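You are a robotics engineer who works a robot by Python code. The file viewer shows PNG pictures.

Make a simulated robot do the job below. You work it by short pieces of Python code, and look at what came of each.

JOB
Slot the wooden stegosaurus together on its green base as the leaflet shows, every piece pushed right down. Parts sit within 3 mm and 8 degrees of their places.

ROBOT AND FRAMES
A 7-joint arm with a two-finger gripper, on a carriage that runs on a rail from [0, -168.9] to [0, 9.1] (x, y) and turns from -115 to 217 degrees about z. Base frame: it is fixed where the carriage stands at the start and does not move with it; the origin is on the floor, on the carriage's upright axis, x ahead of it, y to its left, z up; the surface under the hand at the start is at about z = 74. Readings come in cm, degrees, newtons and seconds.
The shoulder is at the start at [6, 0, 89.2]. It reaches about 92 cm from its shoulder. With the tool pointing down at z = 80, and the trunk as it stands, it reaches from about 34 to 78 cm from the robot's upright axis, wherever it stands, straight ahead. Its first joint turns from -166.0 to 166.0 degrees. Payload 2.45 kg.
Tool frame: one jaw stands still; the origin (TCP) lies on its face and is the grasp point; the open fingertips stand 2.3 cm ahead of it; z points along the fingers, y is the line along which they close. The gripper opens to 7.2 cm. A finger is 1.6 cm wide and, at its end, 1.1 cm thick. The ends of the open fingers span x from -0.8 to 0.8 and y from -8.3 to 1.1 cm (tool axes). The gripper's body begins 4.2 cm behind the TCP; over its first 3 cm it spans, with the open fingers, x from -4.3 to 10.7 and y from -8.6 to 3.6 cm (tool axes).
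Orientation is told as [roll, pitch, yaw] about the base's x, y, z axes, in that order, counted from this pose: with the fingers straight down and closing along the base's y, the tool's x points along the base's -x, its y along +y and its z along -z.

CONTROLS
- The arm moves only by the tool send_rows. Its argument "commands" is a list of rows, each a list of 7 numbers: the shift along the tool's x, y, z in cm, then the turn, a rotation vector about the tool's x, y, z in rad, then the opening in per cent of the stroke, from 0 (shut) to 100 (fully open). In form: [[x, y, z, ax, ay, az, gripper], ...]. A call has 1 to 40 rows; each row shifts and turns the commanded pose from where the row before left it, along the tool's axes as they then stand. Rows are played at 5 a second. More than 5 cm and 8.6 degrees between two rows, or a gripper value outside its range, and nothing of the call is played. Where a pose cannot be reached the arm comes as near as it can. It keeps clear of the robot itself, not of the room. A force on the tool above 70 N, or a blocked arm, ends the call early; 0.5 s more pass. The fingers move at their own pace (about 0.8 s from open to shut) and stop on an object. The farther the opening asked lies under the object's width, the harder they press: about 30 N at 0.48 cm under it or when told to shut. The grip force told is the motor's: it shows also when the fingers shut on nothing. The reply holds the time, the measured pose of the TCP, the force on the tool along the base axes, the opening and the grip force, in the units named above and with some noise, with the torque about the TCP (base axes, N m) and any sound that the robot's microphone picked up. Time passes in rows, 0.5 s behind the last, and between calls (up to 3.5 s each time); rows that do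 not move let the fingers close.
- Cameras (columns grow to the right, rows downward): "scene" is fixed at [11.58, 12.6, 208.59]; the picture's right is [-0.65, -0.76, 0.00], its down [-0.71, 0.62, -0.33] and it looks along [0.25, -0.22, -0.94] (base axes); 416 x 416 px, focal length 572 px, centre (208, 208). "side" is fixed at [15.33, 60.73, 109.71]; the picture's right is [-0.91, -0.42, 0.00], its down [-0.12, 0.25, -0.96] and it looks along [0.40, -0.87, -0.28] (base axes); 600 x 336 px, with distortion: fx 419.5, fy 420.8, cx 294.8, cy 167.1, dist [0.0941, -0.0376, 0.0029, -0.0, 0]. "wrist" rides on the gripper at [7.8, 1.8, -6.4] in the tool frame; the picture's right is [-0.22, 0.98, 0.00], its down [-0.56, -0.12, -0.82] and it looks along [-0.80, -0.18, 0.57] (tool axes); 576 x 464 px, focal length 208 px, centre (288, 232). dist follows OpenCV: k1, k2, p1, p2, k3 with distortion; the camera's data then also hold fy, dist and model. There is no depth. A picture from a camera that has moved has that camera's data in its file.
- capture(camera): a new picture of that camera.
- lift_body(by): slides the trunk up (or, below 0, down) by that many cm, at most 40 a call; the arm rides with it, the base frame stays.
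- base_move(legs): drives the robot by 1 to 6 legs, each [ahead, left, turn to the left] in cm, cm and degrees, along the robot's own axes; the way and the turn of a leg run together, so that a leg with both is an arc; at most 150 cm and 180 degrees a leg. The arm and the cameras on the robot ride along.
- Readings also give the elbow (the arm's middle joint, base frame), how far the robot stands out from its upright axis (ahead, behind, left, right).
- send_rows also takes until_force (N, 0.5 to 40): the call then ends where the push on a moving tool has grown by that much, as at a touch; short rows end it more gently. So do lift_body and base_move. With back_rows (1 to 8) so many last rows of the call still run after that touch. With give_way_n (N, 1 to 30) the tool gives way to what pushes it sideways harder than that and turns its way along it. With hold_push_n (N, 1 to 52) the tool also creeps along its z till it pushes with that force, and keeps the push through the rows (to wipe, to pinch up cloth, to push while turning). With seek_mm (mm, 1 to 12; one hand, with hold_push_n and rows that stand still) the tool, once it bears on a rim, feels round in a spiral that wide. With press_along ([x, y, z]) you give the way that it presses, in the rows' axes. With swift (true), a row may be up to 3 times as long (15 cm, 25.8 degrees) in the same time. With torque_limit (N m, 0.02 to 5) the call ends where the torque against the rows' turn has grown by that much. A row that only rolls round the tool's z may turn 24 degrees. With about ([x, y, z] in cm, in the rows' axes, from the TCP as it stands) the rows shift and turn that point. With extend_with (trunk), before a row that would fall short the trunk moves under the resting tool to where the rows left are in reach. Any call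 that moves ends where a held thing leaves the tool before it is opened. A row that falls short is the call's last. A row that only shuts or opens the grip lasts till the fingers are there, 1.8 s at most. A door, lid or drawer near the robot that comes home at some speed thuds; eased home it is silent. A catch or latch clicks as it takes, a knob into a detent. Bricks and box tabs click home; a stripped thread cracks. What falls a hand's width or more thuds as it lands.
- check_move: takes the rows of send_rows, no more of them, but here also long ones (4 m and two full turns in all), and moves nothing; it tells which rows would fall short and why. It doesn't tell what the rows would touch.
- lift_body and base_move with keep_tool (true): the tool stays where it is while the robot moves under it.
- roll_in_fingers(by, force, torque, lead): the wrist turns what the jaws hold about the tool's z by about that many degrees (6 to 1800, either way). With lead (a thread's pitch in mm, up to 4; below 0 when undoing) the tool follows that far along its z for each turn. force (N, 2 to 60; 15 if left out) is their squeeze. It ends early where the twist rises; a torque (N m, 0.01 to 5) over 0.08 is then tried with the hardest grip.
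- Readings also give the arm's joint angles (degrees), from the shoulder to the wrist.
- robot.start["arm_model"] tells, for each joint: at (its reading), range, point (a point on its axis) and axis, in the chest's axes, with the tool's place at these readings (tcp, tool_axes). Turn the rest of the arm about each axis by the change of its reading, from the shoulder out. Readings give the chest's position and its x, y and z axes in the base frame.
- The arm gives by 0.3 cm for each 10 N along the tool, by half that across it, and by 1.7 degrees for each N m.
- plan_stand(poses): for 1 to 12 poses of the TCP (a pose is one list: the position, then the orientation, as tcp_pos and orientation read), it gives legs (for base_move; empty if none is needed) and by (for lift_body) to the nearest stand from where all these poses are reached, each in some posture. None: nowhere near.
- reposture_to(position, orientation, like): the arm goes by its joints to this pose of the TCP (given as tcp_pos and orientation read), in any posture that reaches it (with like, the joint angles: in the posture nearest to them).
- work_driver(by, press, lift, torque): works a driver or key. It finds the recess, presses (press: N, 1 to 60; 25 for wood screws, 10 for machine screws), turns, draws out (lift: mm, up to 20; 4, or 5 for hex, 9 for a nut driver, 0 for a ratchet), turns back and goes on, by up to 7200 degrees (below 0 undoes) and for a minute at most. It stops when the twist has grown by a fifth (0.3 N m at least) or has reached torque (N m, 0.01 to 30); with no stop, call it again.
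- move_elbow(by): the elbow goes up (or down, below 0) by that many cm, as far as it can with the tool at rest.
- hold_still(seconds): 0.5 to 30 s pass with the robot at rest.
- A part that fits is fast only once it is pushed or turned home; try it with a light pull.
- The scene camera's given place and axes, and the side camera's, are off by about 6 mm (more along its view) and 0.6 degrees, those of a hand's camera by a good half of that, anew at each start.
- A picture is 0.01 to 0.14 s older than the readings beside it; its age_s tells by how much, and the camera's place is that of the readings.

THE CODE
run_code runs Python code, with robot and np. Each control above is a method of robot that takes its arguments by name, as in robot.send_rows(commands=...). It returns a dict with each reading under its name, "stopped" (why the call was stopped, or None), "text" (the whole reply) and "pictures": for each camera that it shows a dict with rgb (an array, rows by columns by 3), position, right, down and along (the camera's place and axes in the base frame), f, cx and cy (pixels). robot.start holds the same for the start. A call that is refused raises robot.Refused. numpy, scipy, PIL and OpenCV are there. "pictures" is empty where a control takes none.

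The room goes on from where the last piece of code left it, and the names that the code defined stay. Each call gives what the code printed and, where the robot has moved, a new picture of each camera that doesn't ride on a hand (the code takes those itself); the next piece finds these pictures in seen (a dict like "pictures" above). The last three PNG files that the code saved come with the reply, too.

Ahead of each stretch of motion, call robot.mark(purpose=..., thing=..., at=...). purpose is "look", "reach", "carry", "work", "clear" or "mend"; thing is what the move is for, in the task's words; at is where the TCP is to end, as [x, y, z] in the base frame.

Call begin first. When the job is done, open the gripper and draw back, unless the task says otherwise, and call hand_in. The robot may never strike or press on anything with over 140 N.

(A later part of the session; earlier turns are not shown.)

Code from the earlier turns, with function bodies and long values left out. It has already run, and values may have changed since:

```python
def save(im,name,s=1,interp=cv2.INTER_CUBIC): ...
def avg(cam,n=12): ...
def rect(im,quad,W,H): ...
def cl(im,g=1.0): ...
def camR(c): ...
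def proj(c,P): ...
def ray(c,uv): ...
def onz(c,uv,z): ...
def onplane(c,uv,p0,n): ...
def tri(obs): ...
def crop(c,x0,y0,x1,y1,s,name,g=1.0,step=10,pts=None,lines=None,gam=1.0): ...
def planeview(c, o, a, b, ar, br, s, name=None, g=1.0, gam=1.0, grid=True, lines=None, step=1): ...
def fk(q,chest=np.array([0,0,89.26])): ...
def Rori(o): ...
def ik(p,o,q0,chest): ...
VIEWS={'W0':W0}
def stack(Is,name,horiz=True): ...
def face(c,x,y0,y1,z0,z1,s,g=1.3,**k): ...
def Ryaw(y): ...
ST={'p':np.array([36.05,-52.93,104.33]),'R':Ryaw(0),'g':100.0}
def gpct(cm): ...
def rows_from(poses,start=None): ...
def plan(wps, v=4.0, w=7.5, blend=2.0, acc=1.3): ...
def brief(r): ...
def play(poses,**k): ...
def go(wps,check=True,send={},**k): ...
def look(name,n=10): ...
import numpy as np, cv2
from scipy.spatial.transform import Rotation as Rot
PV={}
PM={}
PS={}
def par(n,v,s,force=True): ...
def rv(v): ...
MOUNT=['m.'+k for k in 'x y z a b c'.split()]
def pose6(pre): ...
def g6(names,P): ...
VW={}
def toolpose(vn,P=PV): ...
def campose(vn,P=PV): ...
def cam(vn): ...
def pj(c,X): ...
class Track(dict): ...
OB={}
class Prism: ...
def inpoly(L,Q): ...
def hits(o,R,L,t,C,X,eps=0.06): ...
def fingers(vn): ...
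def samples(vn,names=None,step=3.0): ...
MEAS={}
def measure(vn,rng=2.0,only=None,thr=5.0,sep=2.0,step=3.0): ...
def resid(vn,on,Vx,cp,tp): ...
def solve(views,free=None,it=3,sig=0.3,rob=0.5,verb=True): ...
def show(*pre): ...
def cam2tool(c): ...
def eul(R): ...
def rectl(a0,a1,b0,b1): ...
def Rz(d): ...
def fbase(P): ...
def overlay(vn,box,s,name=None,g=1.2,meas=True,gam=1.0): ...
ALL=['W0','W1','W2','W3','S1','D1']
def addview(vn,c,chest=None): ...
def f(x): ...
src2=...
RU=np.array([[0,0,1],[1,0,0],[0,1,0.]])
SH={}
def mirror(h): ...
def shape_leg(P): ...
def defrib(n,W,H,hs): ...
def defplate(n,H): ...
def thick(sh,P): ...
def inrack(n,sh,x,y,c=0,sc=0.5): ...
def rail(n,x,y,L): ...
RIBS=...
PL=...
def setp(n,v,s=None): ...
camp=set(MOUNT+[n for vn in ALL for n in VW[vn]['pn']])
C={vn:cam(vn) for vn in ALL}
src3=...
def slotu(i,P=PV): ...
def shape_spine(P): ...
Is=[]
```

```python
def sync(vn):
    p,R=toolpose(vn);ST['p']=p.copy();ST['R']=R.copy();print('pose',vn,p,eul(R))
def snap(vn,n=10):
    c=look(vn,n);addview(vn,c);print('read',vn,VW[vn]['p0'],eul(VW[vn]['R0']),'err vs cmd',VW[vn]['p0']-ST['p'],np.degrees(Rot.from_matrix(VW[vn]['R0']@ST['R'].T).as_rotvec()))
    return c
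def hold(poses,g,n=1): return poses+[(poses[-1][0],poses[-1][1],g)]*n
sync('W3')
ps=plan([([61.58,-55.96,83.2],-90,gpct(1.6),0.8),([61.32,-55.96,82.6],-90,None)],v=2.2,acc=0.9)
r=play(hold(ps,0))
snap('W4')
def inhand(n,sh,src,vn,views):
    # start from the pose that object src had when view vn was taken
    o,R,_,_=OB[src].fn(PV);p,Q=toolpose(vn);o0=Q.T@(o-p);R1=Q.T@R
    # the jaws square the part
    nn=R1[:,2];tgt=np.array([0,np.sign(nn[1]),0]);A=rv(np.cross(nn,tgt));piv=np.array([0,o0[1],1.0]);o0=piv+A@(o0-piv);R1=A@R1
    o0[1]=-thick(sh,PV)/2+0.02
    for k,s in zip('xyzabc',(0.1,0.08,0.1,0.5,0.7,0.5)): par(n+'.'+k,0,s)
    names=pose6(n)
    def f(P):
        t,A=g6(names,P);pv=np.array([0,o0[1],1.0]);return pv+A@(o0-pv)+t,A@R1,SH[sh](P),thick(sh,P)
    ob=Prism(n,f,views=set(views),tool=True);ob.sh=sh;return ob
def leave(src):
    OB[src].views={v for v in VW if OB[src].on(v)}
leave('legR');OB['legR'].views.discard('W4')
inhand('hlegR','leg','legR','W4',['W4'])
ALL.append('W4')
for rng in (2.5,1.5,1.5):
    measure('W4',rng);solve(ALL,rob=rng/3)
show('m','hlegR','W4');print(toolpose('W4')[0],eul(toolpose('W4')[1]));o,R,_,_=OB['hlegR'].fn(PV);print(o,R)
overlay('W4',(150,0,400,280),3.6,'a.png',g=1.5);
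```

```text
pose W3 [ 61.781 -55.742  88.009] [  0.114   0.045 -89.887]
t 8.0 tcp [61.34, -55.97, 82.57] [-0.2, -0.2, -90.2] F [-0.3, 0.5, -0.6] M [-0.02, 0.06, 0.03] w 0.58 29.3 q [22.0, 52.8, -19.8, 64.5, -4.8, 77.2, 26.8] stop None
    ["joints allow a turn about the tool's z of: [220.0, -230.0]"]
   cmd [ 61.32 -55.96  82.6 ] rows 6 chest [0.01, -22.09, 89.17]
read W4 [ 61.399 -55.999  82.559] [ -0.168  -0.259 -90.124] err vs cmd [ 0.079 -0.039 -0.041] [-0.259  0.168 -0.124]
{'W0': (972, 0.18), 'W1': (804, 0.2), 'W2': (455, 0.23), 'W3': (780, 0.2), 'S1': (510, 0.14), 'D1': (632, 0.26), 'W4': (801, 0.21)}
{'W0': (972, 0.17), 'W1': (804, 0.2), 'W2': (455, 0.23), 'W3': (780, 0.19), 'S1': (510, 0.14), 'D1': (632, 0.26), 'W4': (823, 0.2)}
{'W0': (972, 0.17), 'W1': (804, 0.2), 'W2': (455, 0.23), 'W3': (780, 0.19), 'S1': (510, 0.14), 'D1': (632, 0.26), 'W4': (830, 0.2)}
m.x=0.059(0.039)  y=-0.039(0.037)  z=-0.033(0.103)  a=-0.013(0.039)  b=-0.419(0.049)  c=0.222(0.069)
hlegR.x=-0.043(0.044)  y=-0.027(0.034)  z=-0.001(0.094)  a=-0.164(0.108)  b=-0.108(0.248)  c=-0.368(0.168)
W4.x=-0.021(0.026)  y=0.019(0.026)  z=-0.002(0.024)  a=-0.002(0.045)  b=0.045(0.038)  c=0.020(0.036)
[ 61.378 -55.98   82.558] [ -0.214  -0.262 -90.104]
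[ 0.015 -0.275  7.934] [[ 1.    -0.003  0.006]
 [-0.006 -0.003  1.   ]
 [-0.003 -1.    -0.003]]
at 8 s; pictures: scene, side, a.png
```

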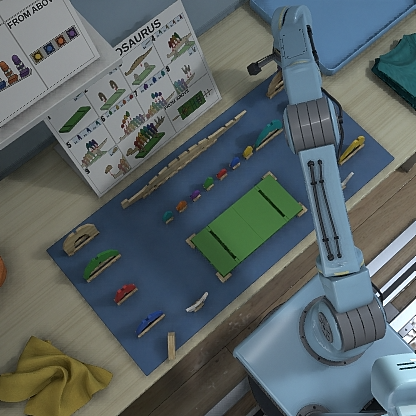

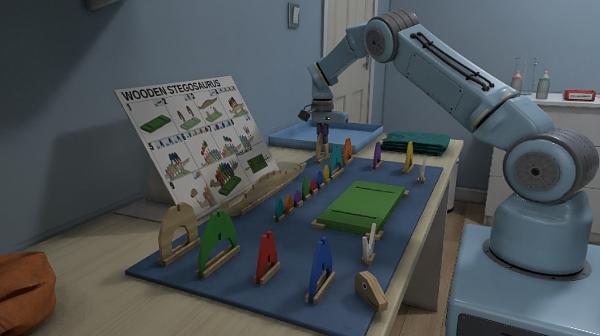

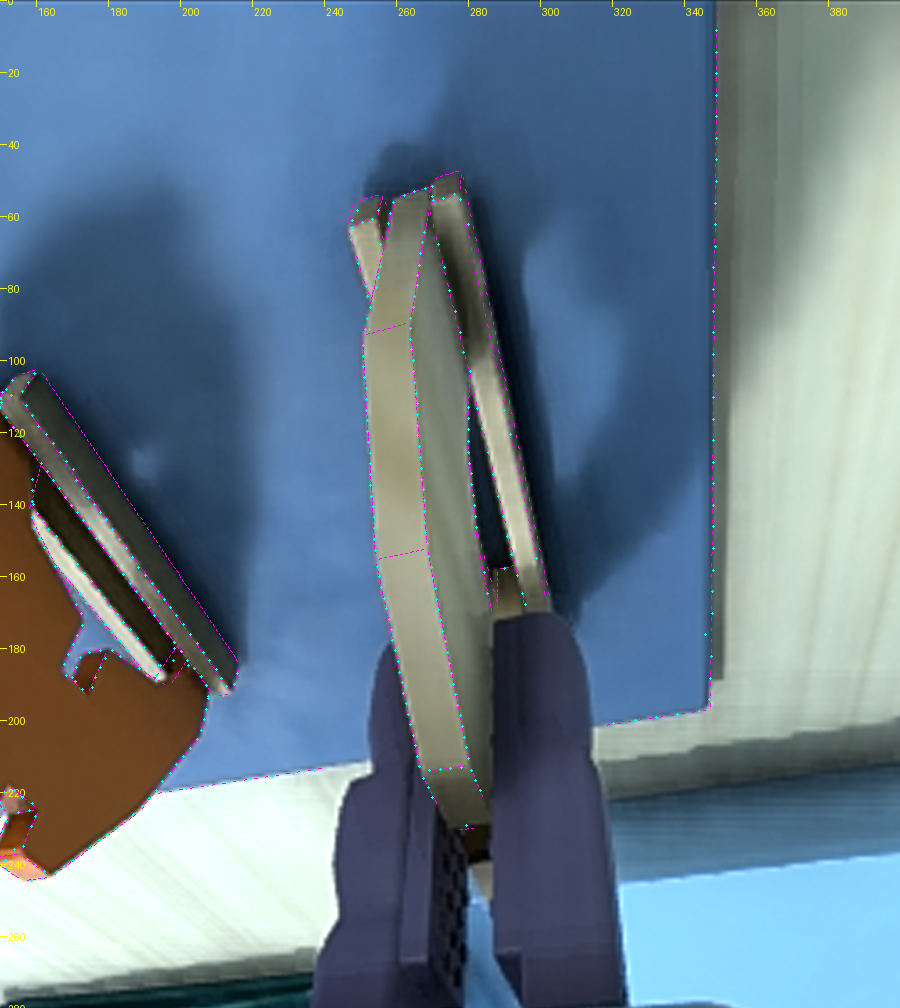

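```python
TC={'p':np.array([61.439,-56.018,82.591]),'R':Rori([-0.114,-0.045,-90.113])}
_play=play
def play(poses,**k):
    rows=rows_from(poses);p,R=TC['p'],TC['R']
    for w_ in rows: p=p+R@np.array(w_[:3]);R=R@rv(w_[3:6])
    r=_play(poses,**k);TC['p'],TC['R']=(p,R) if not r['stopped'] else (ST['p'].copy(),ST['R'].copy())
    print('   chain',TC['p'],eul(TC['R']));return r
sync('W4')
robot.mark(purpose='carry',thing='leg piece to the rear slot of the base',at=[38.04,-30.7,82.9])
r=go([([61.35,-55.97,94],-90,0,5),([38.04,-30.70,94],0,0,7),([38.04,-30.70,85.2],0,0)])
snap('W5');OB['hlegR'].views.add('W5');ALL.append('W5')
for rng in (2.5,1.5,1.5):
    measure('W5',rng);solve(ALL,rob=rng/3)
show('m','hlegR','W5','base');print(toolpose('W5')[0],eul(toolpose('W5')[1]));o,R,_,_=OB['hlegR'].fn(PV);print(o,R)
overlay('W5',(100,0,576,280),3.2,'a.png',g=1.3);
```

```text
pose W4 [ 61.378 -55.98   82.558] [ -0.214  -0.262 -90.104]
t 12.3 tcp [37.86, -30.66, 85.31] [0.1, -0.1, 0.2] F [-0.4, -0.4, 0.0] M [-0.02, -0.01, -0.01] w 0.58 29.6 q [13.6, 11.4, -1.9, 134.7, -9.2, 39.3, -26.6] stop None
    ["joints allow a turn about the tool's z of: [350.0, -200.0]"]
   cmd [ 38.04 -30.7   85.2 ] rows 19 chest [0.0, -22.09, 89.17]
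   chain [ 38.1   -30.744  85.288] [ 0.216 -0.1   -0.009]
read W5 [ 37.886 -30.685  85.352] [ 0.115 -0.124  0.187] err vs cmd [-0.154  0.015  0.152] [ 0.115 -0.124  0.187]
{'W0': (972, 0.18), 'W1': (804, 0.22), 'W2': (455, 0.23), 'W3': (780, 0.2), 'S1': (510, 0.15), 'D1': (632, 0.26), 'W4': (830, 0.22), 'W5': (957, 0.22)}
{'W0': (972, 0.19), 'W1': (804, 0.21), 'W2': (455, 0.24), 'W3': (780, 0.19), 'S1': (510, 0.16), 'D1': (632, 0.25), 'W4': (830, 0.21), 'W5': (978, 0.21)}
{'W0': (972, 0.18), 'W1': (804, 0.21), 'W2': (455, 0.24), 'W3': (780, 0.19), 'S1': (510, 0.16), 'D1': (632, 0.25), 'W4': (830, 0.21), 'W5': (986, 0.2)}
m.x=0.055(0.036)  y=-0.034(0.034)  z=-0.030(0.099)  a=0.003(0.033)  b=-0.392(0.041)  c=0.264(0.065)
hlegR.x=-0.035(0.039)  y=-0.030(0.031)  z=-0.002(0.094)  a=-0.197(0.076)  b=-0.170(0.204)  c=-0.242(0.140)
W5.x=-0.011(0.025)  y=-0.033(0.025)  z=-0.018(0.021)  a=-0.053(0.033)  b=0.015(0.041)  c=-0.061(0.032)
base.x=38.047(0.043)  y=-22.972(0.039)  c=-0.062(0.079)  h=1.770(0.024)  w=12.011(0.021)  l=26.024(0.038)  s=15.967(0.023)  sw=0.661(0.010)  sl=9.108(0.021)
[ 37.875 -30.718  85.334] [ 0.062 -0.109  0.126]
[ 0.015 -0.273  7.933] [[ 1.    -0.002  0.004]
 [-0.004 -0.003  1.   ]
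 [-0.002 -1.    -0.003]]
at 12 s; pictures: scene, side, a.png
```

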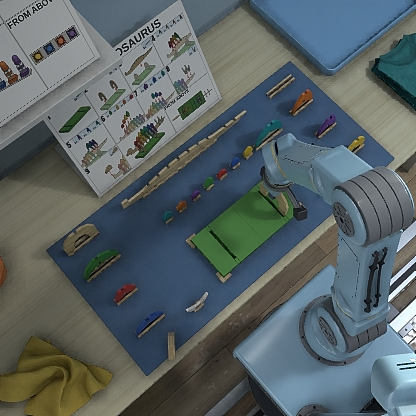

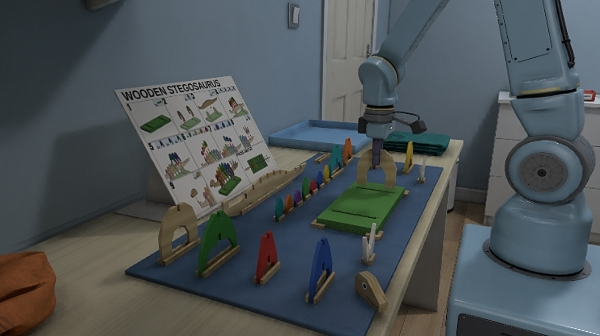

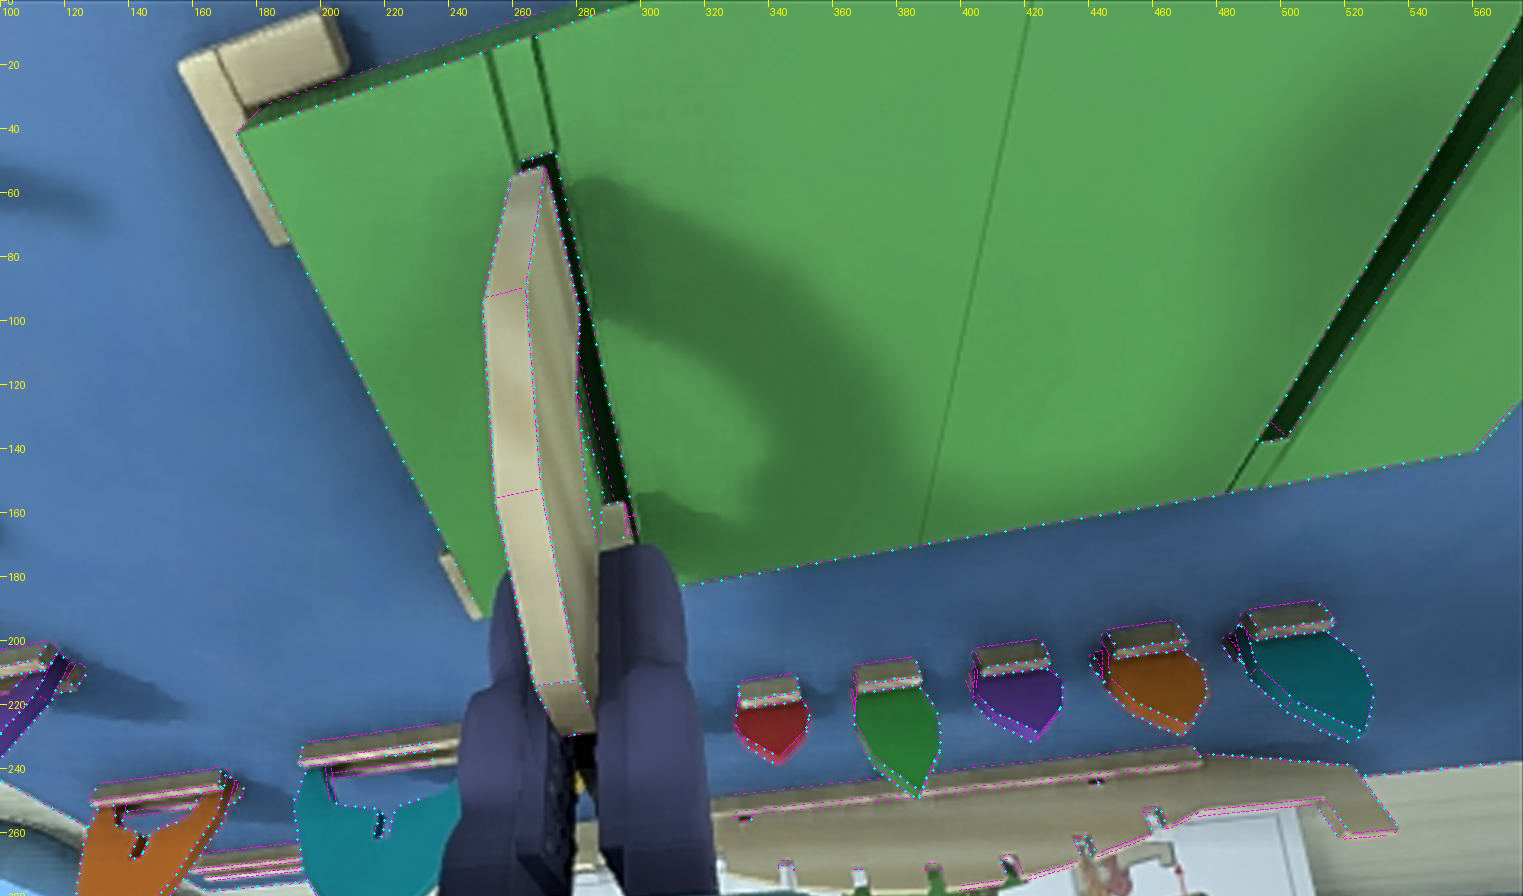

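```python
def wpose(n,vn):
    o,R,_,_=OB[n].fn(PV)
    if OB[n].tool: p,Q=toolpose(vn);return p+Q@o,Q@R
    return o,R
def basept(x,y,z): return np.array([PV['base.x'],PV['base.y'],PV['mat.z']+PV['base.h']])+Rz(PV['base.c'])@np.array([x,y,z])
o,R=wpose('hlegR','W5');print(o,R,'target',basept(0,-PV['base.s']/2,0))
c=cam('W5')
I1=crop(c,245,30,295,80,14,'tmp.jpg',1.3,step=5,gam=0.8);I2=crop(c,470,105,520,155,14,'tmp.jpg',1.3,step=5,gam=0.8);stack([I1,I2],'a.png')
zt=PV['mat.z']+PV['base.h']
planeview(c,[0,0,zt],[0,-1,0],[1,0,0],(12,34),(31,45),65,'b.png',1.3,grid=False);
```

```text
[ 37.876 -30.983  77.401] [[-1.    -0.    -0.006]
 [-0.006 -0.005  1.   ]
 [-0.     1.     0.005]] target [ 38.038 -30.956  76.406]
at 12 s; pictures: a.png, b.png
```

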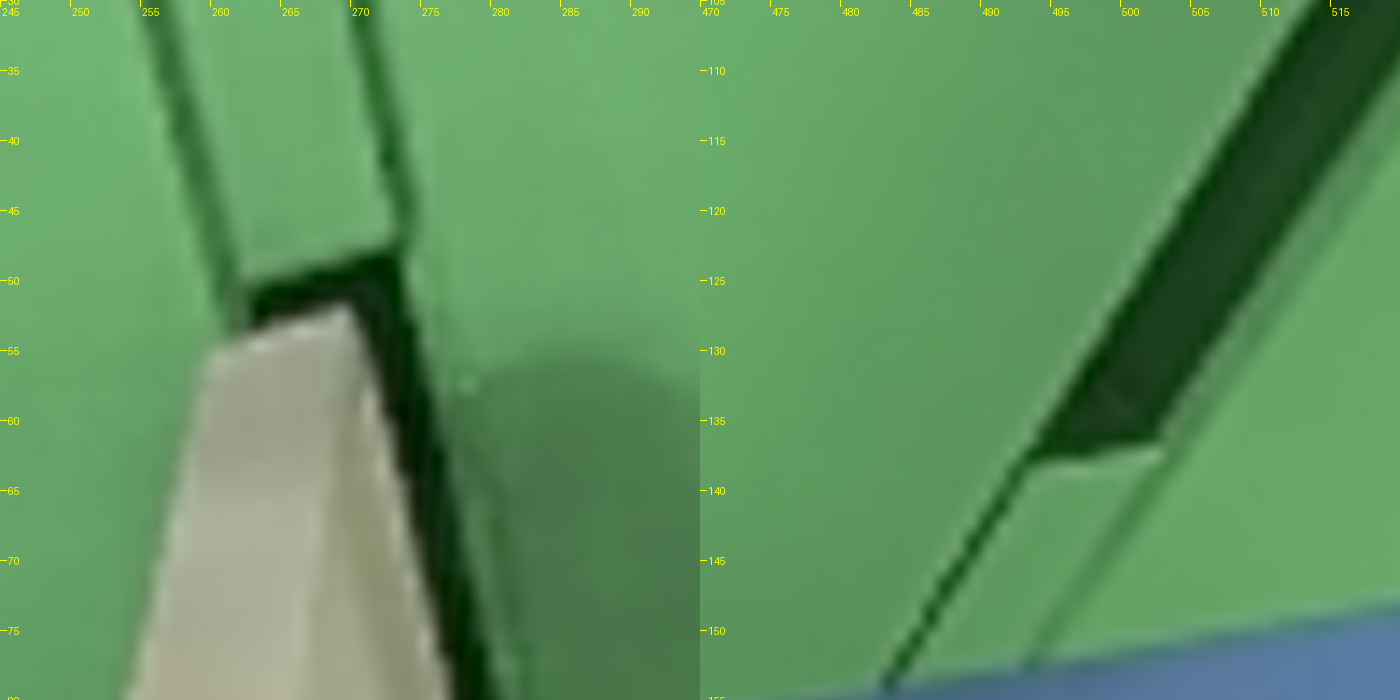

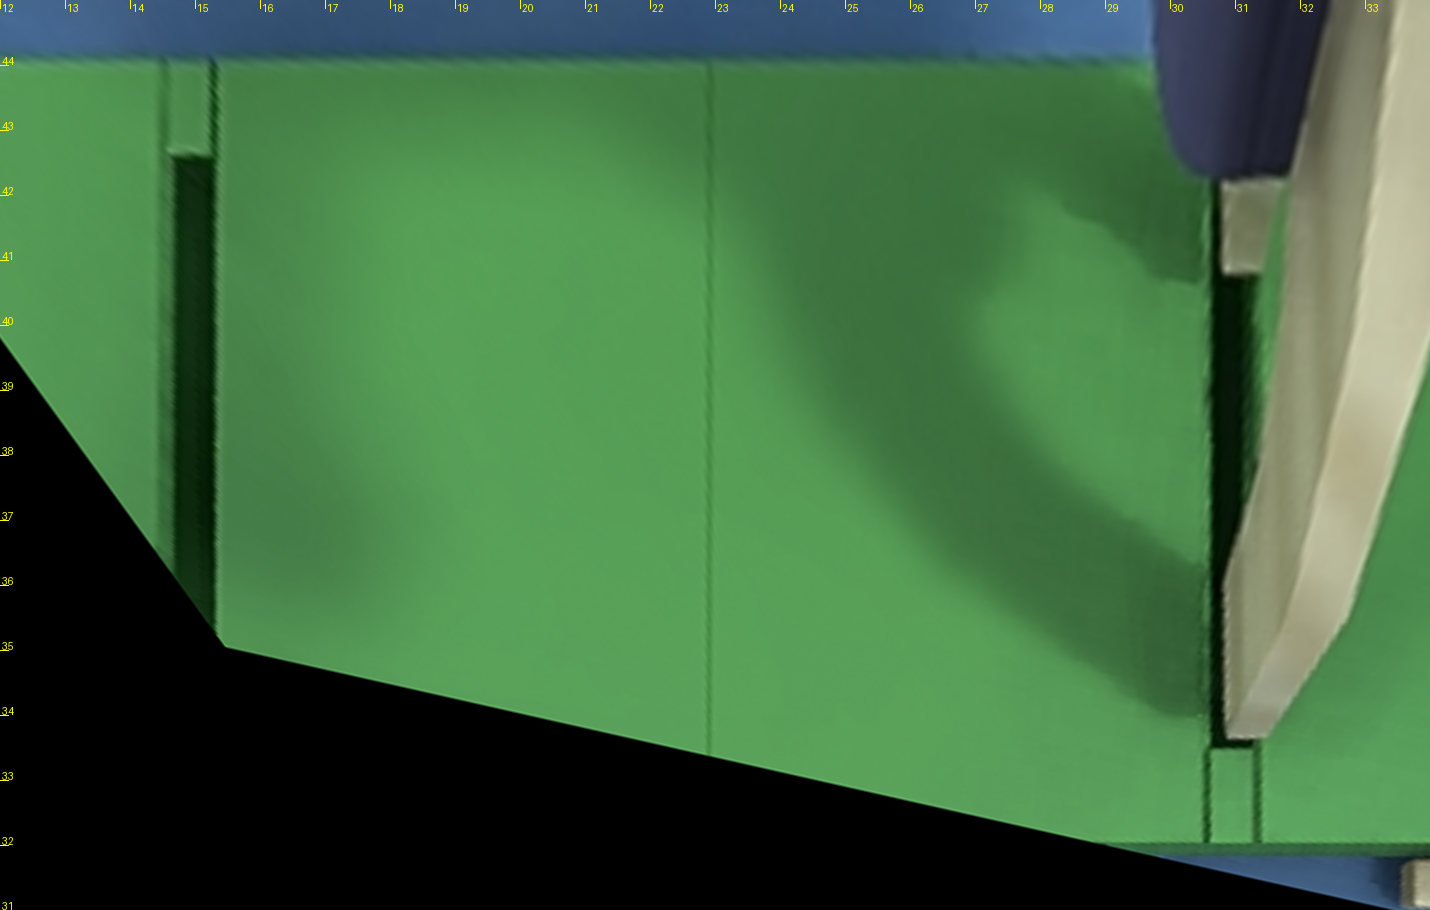

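```python
def toolfor(hn,o_t,R_t):
    oh,Rh,_,_=OB[hn].fn(PV);Q=R_t@Rh.T;return o_t-Q@oh,Q
def nearestR(R,opts): return min(opts,key=lambda Q:np.linalg.norm(Q-R))
def across(c): return [Rz(c+90)@RU,Rz(c-90)@RU]
def along(c): return [Rz(c)@RU,Rz(c+180)@RU]
def down(p,Q,z0,z1,step,g=0):
    n=int(np.ceil((z0-z1)/step-1e-6));return [(np.array([p[0],p[1],z]),Q,g) for z in np.linspace(z0,z1,n+1)[1:]]
sync('W5')
o,R=wpose('hlegR','W5');tg=basept(0,-7.99,0)
p,Q=toolfor('hlegR',tg,nearestR(R,across(PV['base.c']+0.1)));print(p,eul(Q))
ps=[(p+[0,0,0.7],Q,0),(p+[0,0,0.45],Q,0)]+down(p,Q,p[2]+0.45,p[2]-2.0,0.22)
robot.mark(purpose='work',thing='press the leg piece into the rear slot',at=list(map(float,p-[0,0,1.3])))
r=play(ps,until_force=10)
snap('W6');OB['hlegR'].views.add('W6');ALL.append('W6')
def quick(vn,extra=(),rngs=(2.5,1.5,1.5)):
    fr=set(VW[vn]['pn'])
    for rng in rngs:
        measure(vn,rng);solve([vn],free=lambda n:n in fr or n.split('.')[0] in extra,rob=rng/3,verb=rng==rngs[-1])
quick('W6');print(wpose('hlegR','W6'),toolpose('W6')[0],eul(toolpose('W6')[1]))
overlay('W6',(150,0,400,280),3.6,'a.png',g=1.3);
```

```text
pose W5 [ 37.875 -30.718  85.334] [ 0.062 -0.109  0.126]
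[ 38.042 -30.662  84.338] [-0.196 -0.09  -0.205]
t 14.3 tcp [38.08, -30.71, 84.03] [0.0, 0.0, -0.3] F [0.0, 1.3, 0.1] M [0.0, 0.01, -0.02] w 0.58 29.1 q [13.5, 13.1, -2.0, 135.1, -8.3, 36.8, -25.5] stop stopped in row 8: the force on the tool changed by as much as was asked; the commanded pose now lies on the row's line, as far along as the tool got
    ["joints allow a turn about the tool's z of: [350.0, -200.0]", "stopped in row 8: the force on the tool changed by as much as was asked; the commanded pose now lies on the row's line, as far along as the tool got"]
   cmd [ 38.08 -30.71  84.03] rows 14 chest [0.01, -22.09, 89.16]
   chain [ 38.08 -30.71  84.03] [ 0.   0.  -0.3]
read W6 [ 38.12  -30.729  84.158] [ 0.061 -0.074 -0.353] err vs cmd [ 0.04  -0.019  0.128] [ 0.06  -0.074 -0.053]
{'W6': (942, 0.22)}
{'W6': (940, 0.22)}
(array([ 38.094, -30.976,  76.222]), array([[-1.   ,  0.   ,  0.002],
       [ 0.002, -0.005,  1.   ],
       [ 0.   ,  1.   ,  0.005]])) [ 38.099 -30.716  84.155] [ 0.091 -0.081 -0.385]
at 14 s; pictures: scene, side, a.png
```

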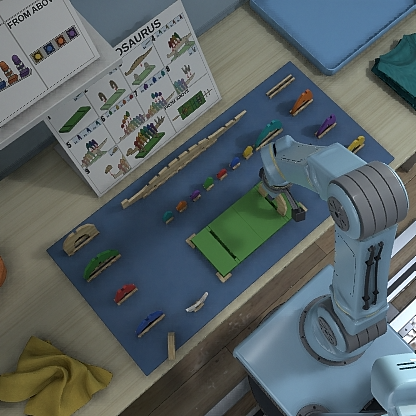

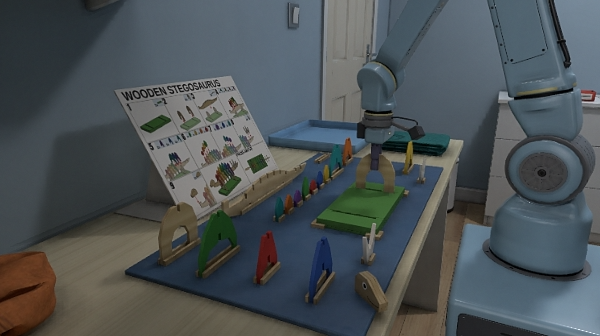

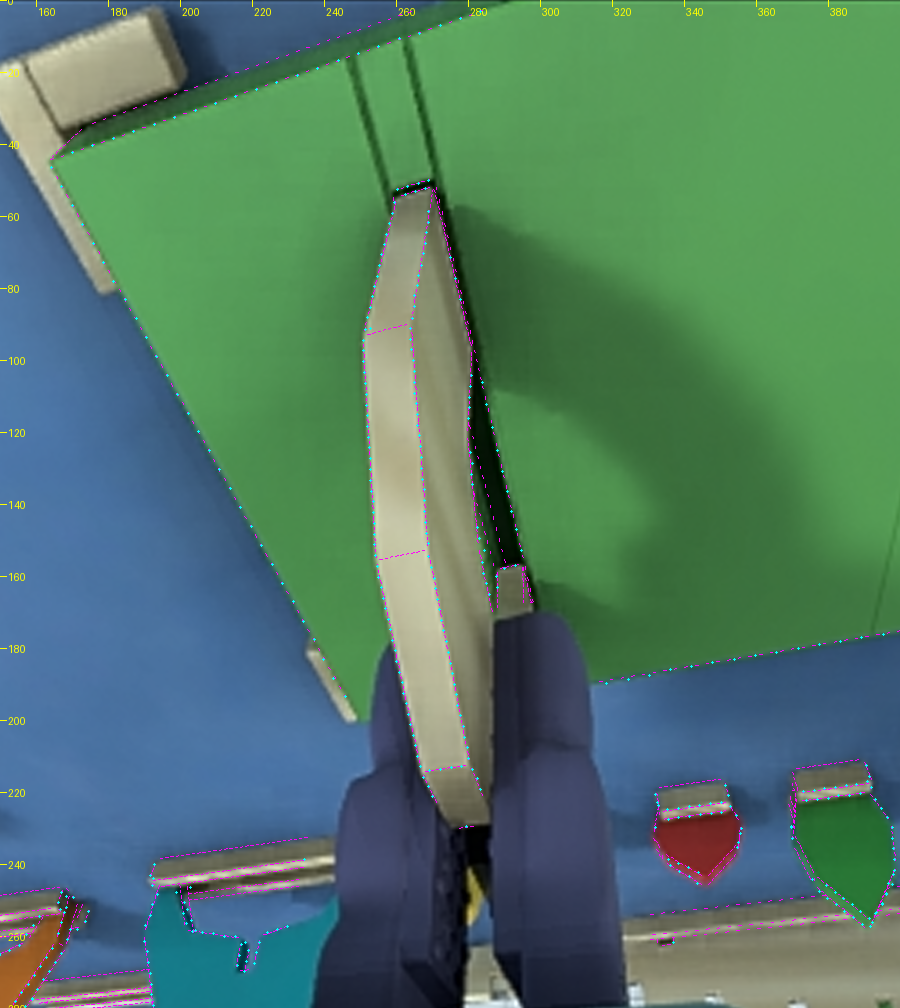

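```python
c=cam('W6')
I1=crop(c,245,35,290,80,14,'tmp.jpg',1.3,step=5,gam=0.8);I2=crop(c,270,135,315,180,14,'tmp.jpg',1.3,step=5,gam=0.8);stack([I1,I2],'a.png')
def fixedview(vn,camname,ref):
    c=avg(camname,12);VIEWS[vn]=c
    VW[vn]=dict(VW[ref]);VW[vn]['c']=c;return c
fixedview('D6','side','D1')
o,R=wpose('hlegR','W6');V=OB['hlegR'].world('W6')
crop(cam('D6'),345,150,410,200,18,'b.png',1.7,step=5,lines=[proj(cam('D6'),V[[i,j]]) for i,j in OB['hlegR'].E[0::3]]);
c=cam('W5');crop(c,0,180,330,280,4.6,'c.png',1.3);
```

```text
at 14 s; pictures: a.png, b.png, c.png
```

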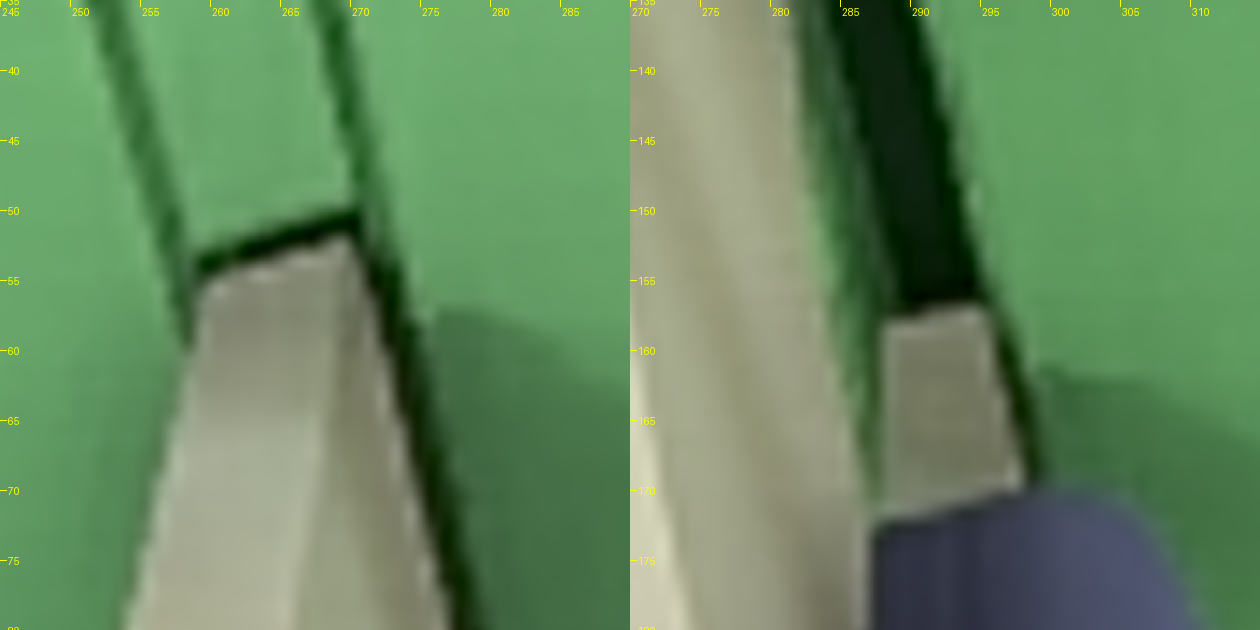

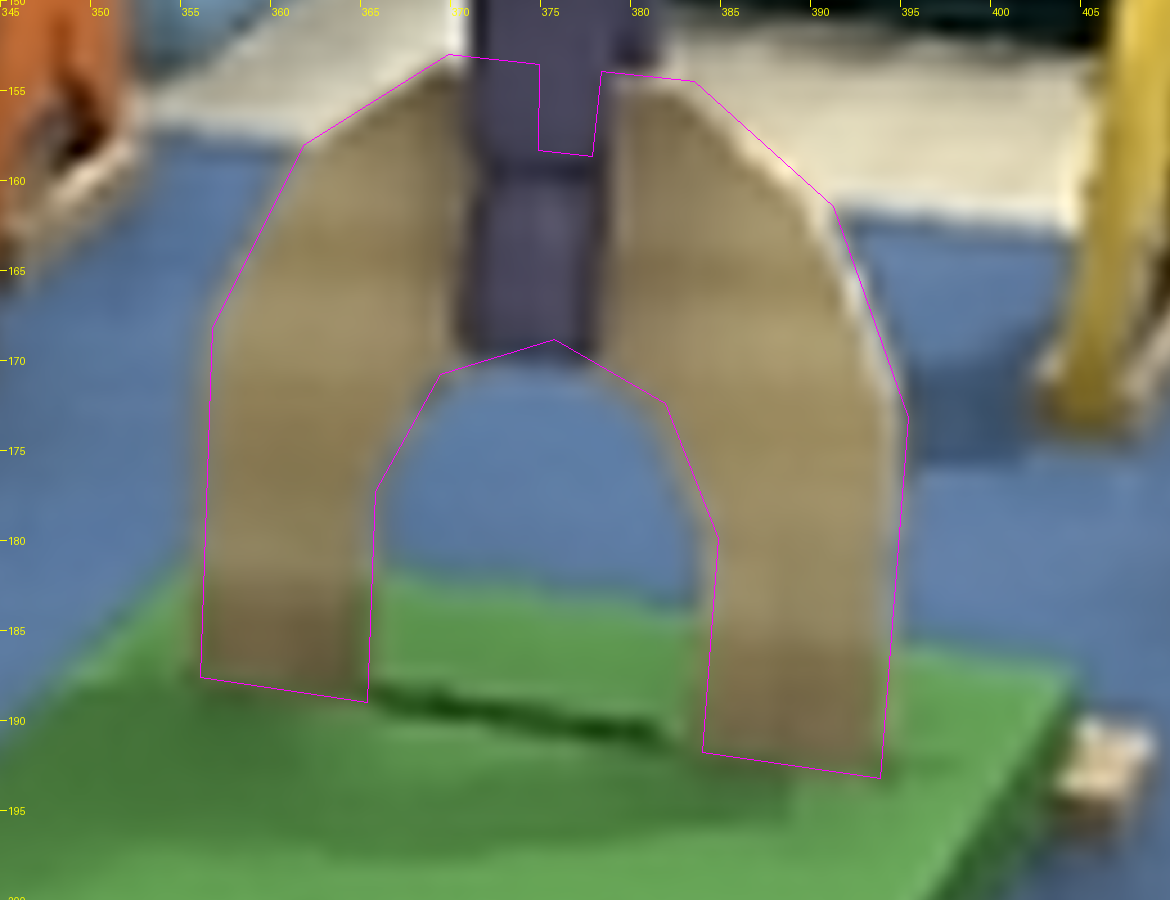

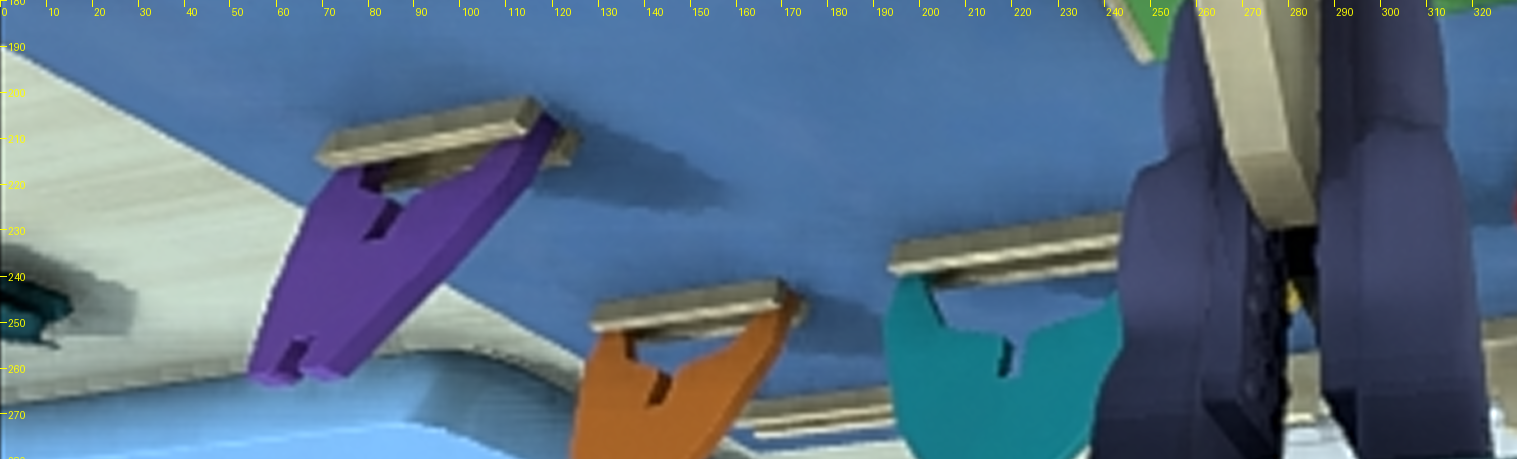

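```python
sync('W6')
p=ST['p']+np.array([-0.04,0.02,0]);Q=ST['R']
r=play(down(p,Q,p[2],p[2]-0.7,0.14)+[(p-[0,0,0.7],Q,0)]*2)
snap('W7');OB['hlegR'].views.add('W7');quick('W7');print(wpose('hlegR','W7'),toolpose('W7')[0],eul(toolpose('W7')[1]))
overlay('W7',(150,0,400,280),3.6,'a.png',g=1.3);
```

```text
pose W6 [ 38.099 -30.716  84.155] [ 0.091 -0.081 -0.385]
t 15.8 tcp [38.02, -30.51, 83.39] [0.1, 0.0, -0.3] F [0.0, -1.1, 0.1] M [-0.04, -0.05, 0.02] w 0.58 29.5 q [13.3, 14.0, -2.0, 135.8, -8.0, 35.1, -24.8] stop None
    ['mean force: [0.1, -0.79, -0.25]', "joints allow a turn about the tool's z of: [350.0, -200.0]"]
   cmd [ 38.059 -30.696  83.455] rows 7 chest [0.01, -22.09, 89.17]
   chain [ 38.039 -30.691  83.33 ] [ 0.   0.  -0.3]
read W7 [ 38.023 -30.591  83.426] [ 0.048 -0.004 -0.33 ] err vs cmd [-0.036  0.104 -0.029] [-0.043  0.077  0.055]
{'W7': (944, 0.26)}
{'W7': (942, 0.26)}
(array([ 38.022, -30.908,  75.529]), array([[-1.   ,  0.   ,  0.002],
       [ 0.002, -0.004,  1.   ],
       [ 0.   ,  1.   ,  0.004]])) [ 38.029 -30.635  83.462] [ 0.005 -0.074 -0.335]
at 16 s; pictures: scene, side, a.png
```

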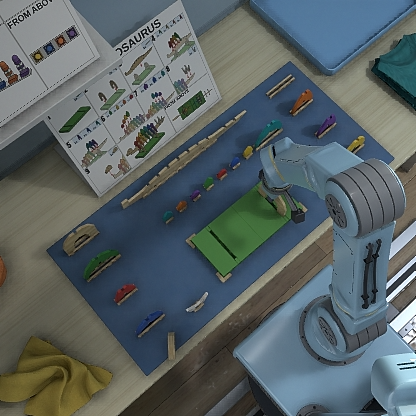

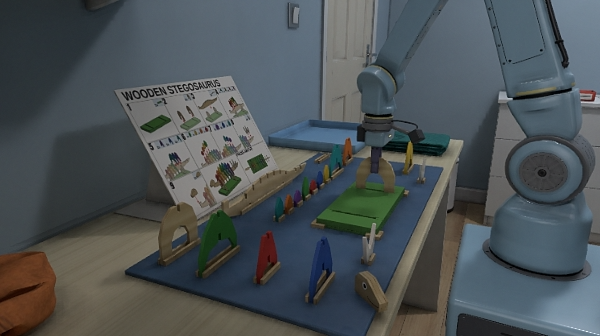

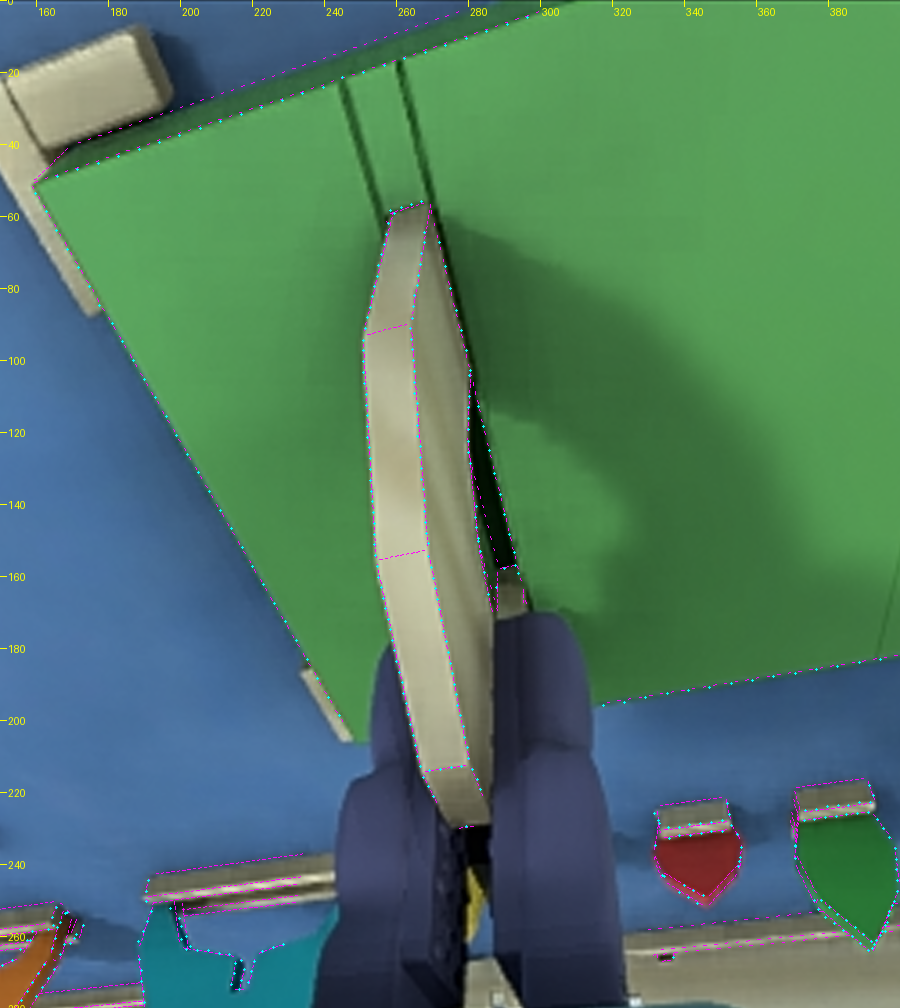

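```python
sync('W7')
p=ST['p'];Q=ST['R']
r=play(down(p,Q,p[2],p[2]-1.7,0.17),until_force=20)
snap('W8');OB['hlegR'].views.add('W8');quick('W8');print(wpose('hlegR','W8'),toolpose('W8')[0],eul(toolpose('W8')[1]))
for vn in ('W6','W7','W8'):
    sv=dict(PV);quick(vn,extra=('base',)) if False else None
overlay('W8',(150,0,400,280),3.6,'a.png',g=1.3);
```

```text
pose W7 [ 38.029 -30.635  83.462] [ 0.005 -0.074 -0.335]
t 17.9 tcp [38.24, -30.74, 83.13] [0.2, -0.1, -0.3] F [-0.3, 0.0, 1.3] M [-0.05, -0.02, -0.01] w 0.58 29.9 q [13.4, 14.4, -1.9, 135.8, -7.6, 34.4, -24.8] stop stopped in row 8: the force on the tool changed by as much as was asked; the commanded pose now lies on the row's line, as far along as the tool got
    ["joints allow a turn about the tool's z of: [350.0, -200.0]", "stopped in row 8: the force on the tool changed by as much as was asked; the commanded pose now lies on the row's line, as far along as the tool got"]
   cmd [ 38.24 -30.74  83.13] rows 10 chest [0.01, -22.09, 89.15]
   chain [ 38.24 -30.74  83.13] [ 0.2 -0.1 -0.3]
read W8 [ 38.203 -30.687  83.178] [ 0.098 -0.162 -0.34 ] err vs cmd [-0.037  0.053  0.048] [-0.102 -0.061 -0.04 ]
{'W8': (909, 0.26)}
{'W8': (925, 0.27)}
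(array([ 38.122, -30.916,  75.227]), array([[-1.   , -0.002,  0.001],
       [ 0.001, -0.005,  1.   ],
       [-0.002,  1.   ,  0.005]])) [ 38.112 -30.651  83.161] [ 0.064 -0.19  -0.328]
at 18 s; pictures: scene, side, a.png
```

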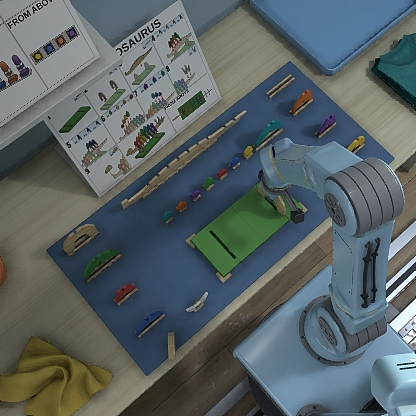

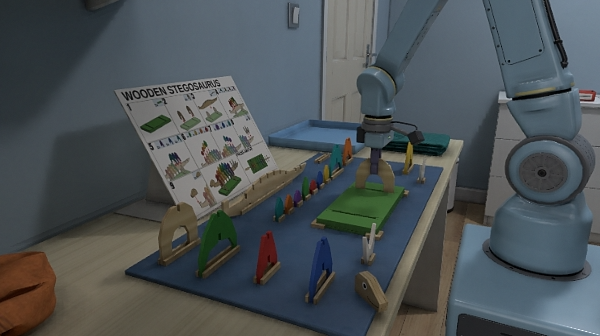

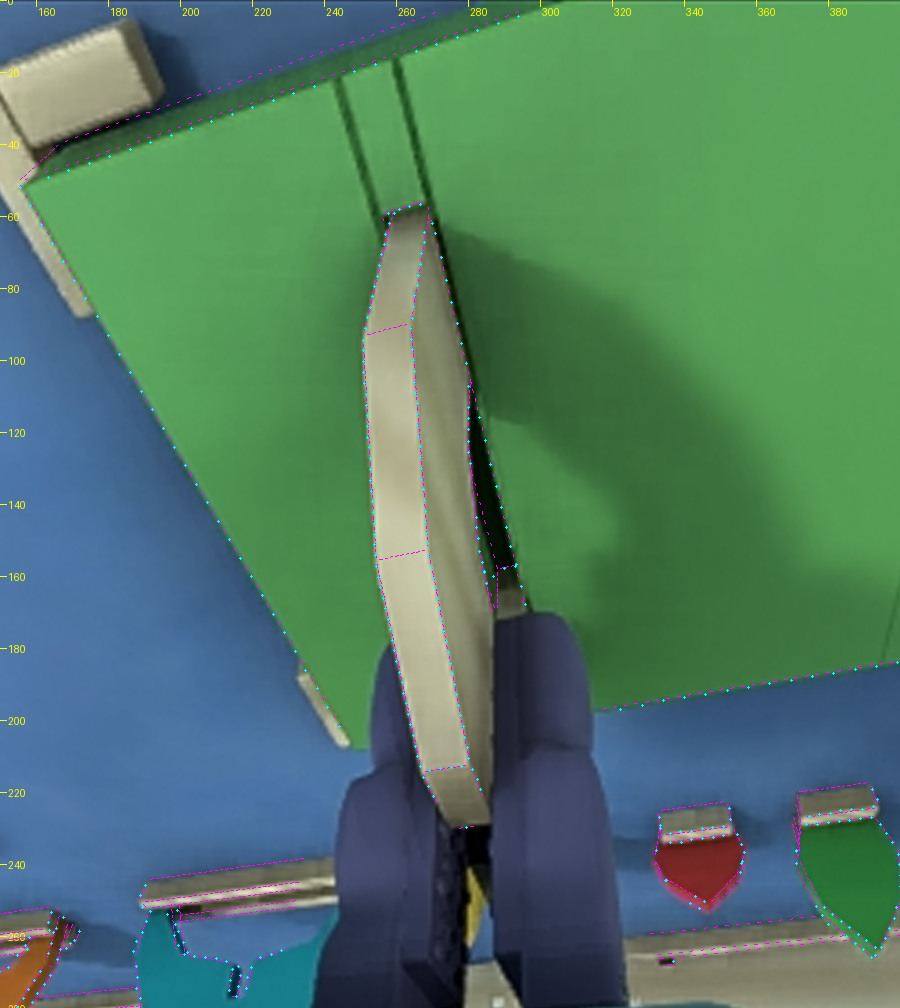

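```python
def newbase(n,old,views,s=(0.1,0.1,0.3)):
    OB[old].views={v for v in VW if OB[old].on(v) and v not in views}
    for k,ss in zip('xyc',s): par(n+'.'+k,PV[old+'.'+k],ss)
    def f(P):
        s,sw,sl=P['base.s']/2,P['base.sw']/2,P['base.sl']/2
        return np.array([P[n+'.x'],P[n+'.y'],P['mat.z']+P['base.h']/2]),Rz(P[n+'.c']),[rectl(-P['base.w']/2,P['base.w']/2,-P['base.l']/2,P['base.l']/2),rectl(-sl,sl,s-sw,s+sw),rectl(-sl,sl,-s-sw,-s+sw)],P['base.h']
    o=Prism(n,f,skip=lambda i,j,vn:(i<12)|(j<12));o.gone={v for v in VW if v not in views};return o
newbase('base7','base',{'W7','W8'});newbase('base8','base7',{'W8'})
quick('W7',('base7',));quick('W8',('base8',));quick('W6')
show('base','base7','base8')
for vn in('W6','W7','W8'):print(wpose('hlegR',vn)[0],toolpose(vn)[0],VW[vn]['p0'])
sync('W8');p=ST['p'];Q=ST['R']
robot.mark(purpose='work',thing='light pull on the rear leg piece',at=list(map(float,p+[0,0,0.2])))
r=play([(p+[0,0,0.12],Q,0)]+[(p+[0,0,0.24],Q,0)]*4)
snap('W9');OB['hlegR'].views.add('W9');quick('W9');print(wpose('hlegR','W9')[0],toolpose('W9')[0])
overlay('W9',(150,0,400,280),3.6,'a.png',g=1.3);
```

```text
{'W7': (938, 0.23)}
{'W7': (940, 0.23)}
{'W8': (926, 0.24)}
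{'W8': (926, 0.24)}
{'W6': (942, 0.22)}
{'W6': (940, 0.22)}
base.x=38.047(0.043)  y=-22.972(0.039)  c=-0.062(0.079)  h=1.770(0.024)  w=12.011(0.021)  l=26.024(0.038)  s=15.967(0.023)  sw=0.661(0.010)  sl=9.108(0.021)
base7.x=38.076(0.009)  y=-22.963(0.010)  c=-0.071(0.044)
base8.x=38.090(0.009)  y=-22.966(0.010)  c=-0.017(0.044)
[ 38.094 -30.976  76.222] [ 38.099 -30.716  84.155] [ 38.12  -30.729  84.158]
[ 38.029 -30.898  75.531] [ 38.038 -30.625  83.465] [ 38.023 -30.591  83.426]
[ 38.131 -30.906  75.234] [ 38.126 -30.641  83.167] [ 38.203 -30.687  83.178]
pose W8 [ 38.126 -30.641  83.167] [ 0.06  -0.155 -0.349]
t 18.9 tcp [38.18, -30.63, 83.37] [0.1, 0.1, -0.2] F [-1.3, 0.6, -0.7] M [0.02, 0.08, 0.03] w 0.58 29.7 q [13.5, 14.3, -1.9, 135.5, -7.8, 35.3, -25.1] stop None
    ['mean force: [-1.02, 0.12, -0.4]', "joints allow a turn about the tool's z of: [350.0, -200.0]"]
   cmd [ 38.126 -30.641  83.407] rows 5 chest [0.01, -22.09, 89.17]
   chain [ 38.24  -30.741  83.37 ] [ 0.2 -0.1 -0.3]
read W9 [ 38.172 -30.67   83.378] [ 0.172  0.091 -0.281] err vs cmd [ 0.046 -0.028 -0.029] [0.113 0.246 0.068]
{'W9': (944, 0.25)}
{'W9': (944, 0.25)}
[ 38.162 -30.956  75.477] [ 38.18  -30.701  83.411]
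at 19 s; pictures: scene, side, a.png
```

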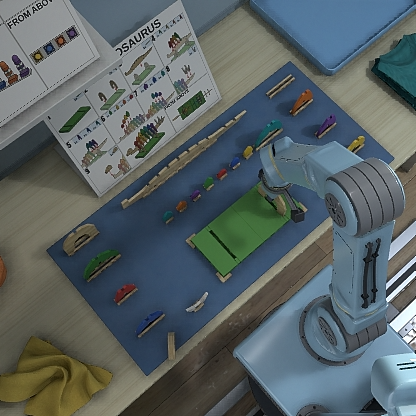

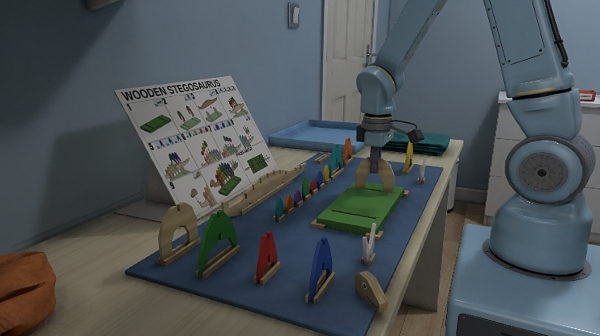

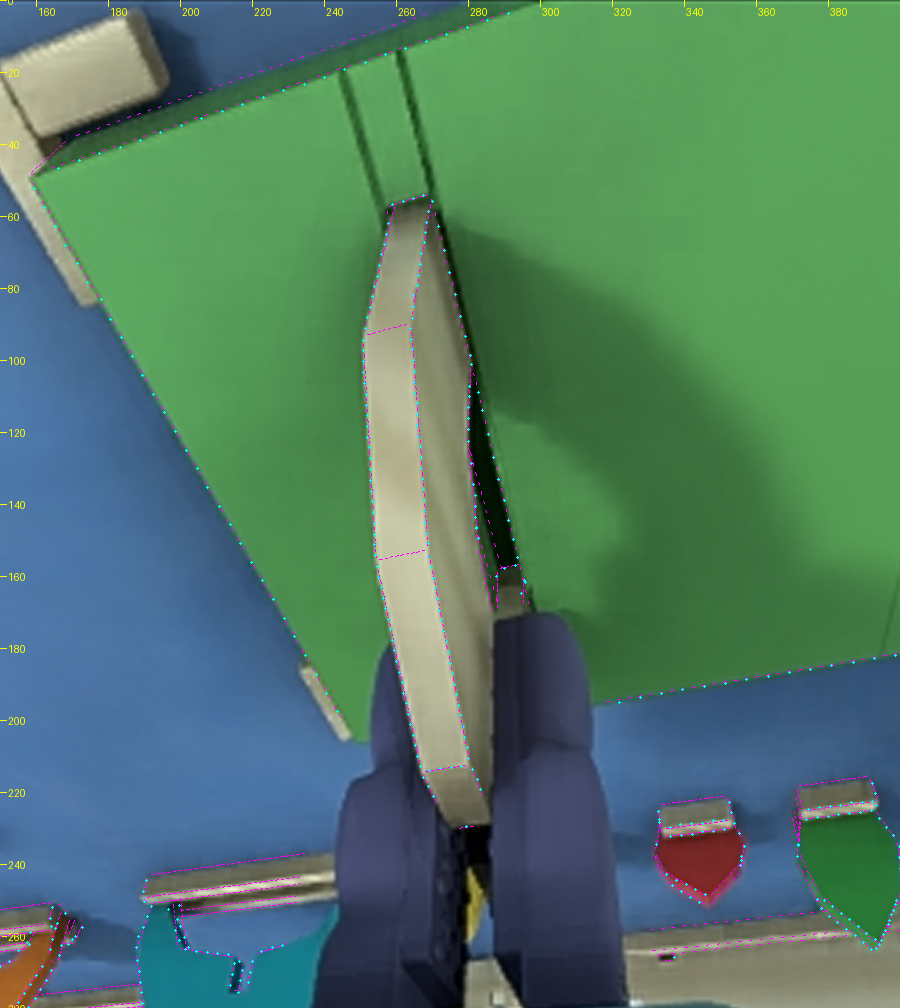

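```python
sync('W9');p=ST['p']+[-0.07,0.02,0];Q=ST['R']
robot.mark(purpose='work',thing='press the rear leg piece home',at=[38.11,-30.68,83.1])
r=play(down(p,Q,p[2],82.1,0.22)+[(np.array([p[0],p[1],82.1]),Q,0)]*3)
snap('W10');OB['hlegR'].views.add('W10');quick('W10',('hlegR',));print(wpose('hlegR','W10')[0],toolpose('W10')[0]);show('hlegR')
overlay('W10',(150,0,400,280),3.6,'a.png',g=1.3);
```

```text
pose W9 [ 38.18  -30.701  83.411] [ 0.135  0.004 -0.335]
t 20.8 tcp [38.18, -30.68, 82.81] [-0.1, -0.3, -0.4] F [1.1, 0.7, 22.4] M [-0.09, 0.06, 0.02] w 0.58 29.7 q [13.3, 15.0, -2.0, 136.0, -7.4, 33.3, -24.4] stop None
    ['mean force: [0.35, -0.19, 22.73]', "joints allow a turn about the tool's z of: [350.0, -200.0]"]
   cmd [ 38.11  -30.681  82.1  ] rows 9 chest [-0.03, -21.83, 89.2]
   chain [ 38.173 -30.719  82.059] [ 0.2 -0.1 -0.3]
read W10 [ 38.189 -30.666  82.785] [-0.089 -0.298 -0.326] err vs cmd [0.079 0.015 0.685] [-0.225 -0.301  0.009]
{'W10': (915, 0.24)}
{'W10': (917, 0.24)}
[ 38.132 -30.923  75.18 ] [ 38.148 -30.651  82.819]
hlegR.x=-0.043(0.027)  y=-0.031(0.009)  z=-0.295(0.032)  a=-0.342(0.113)  b=0.284(0.303)  c=-0.334(0.137)
at 21 s; pictures: scene, side, a.png
```

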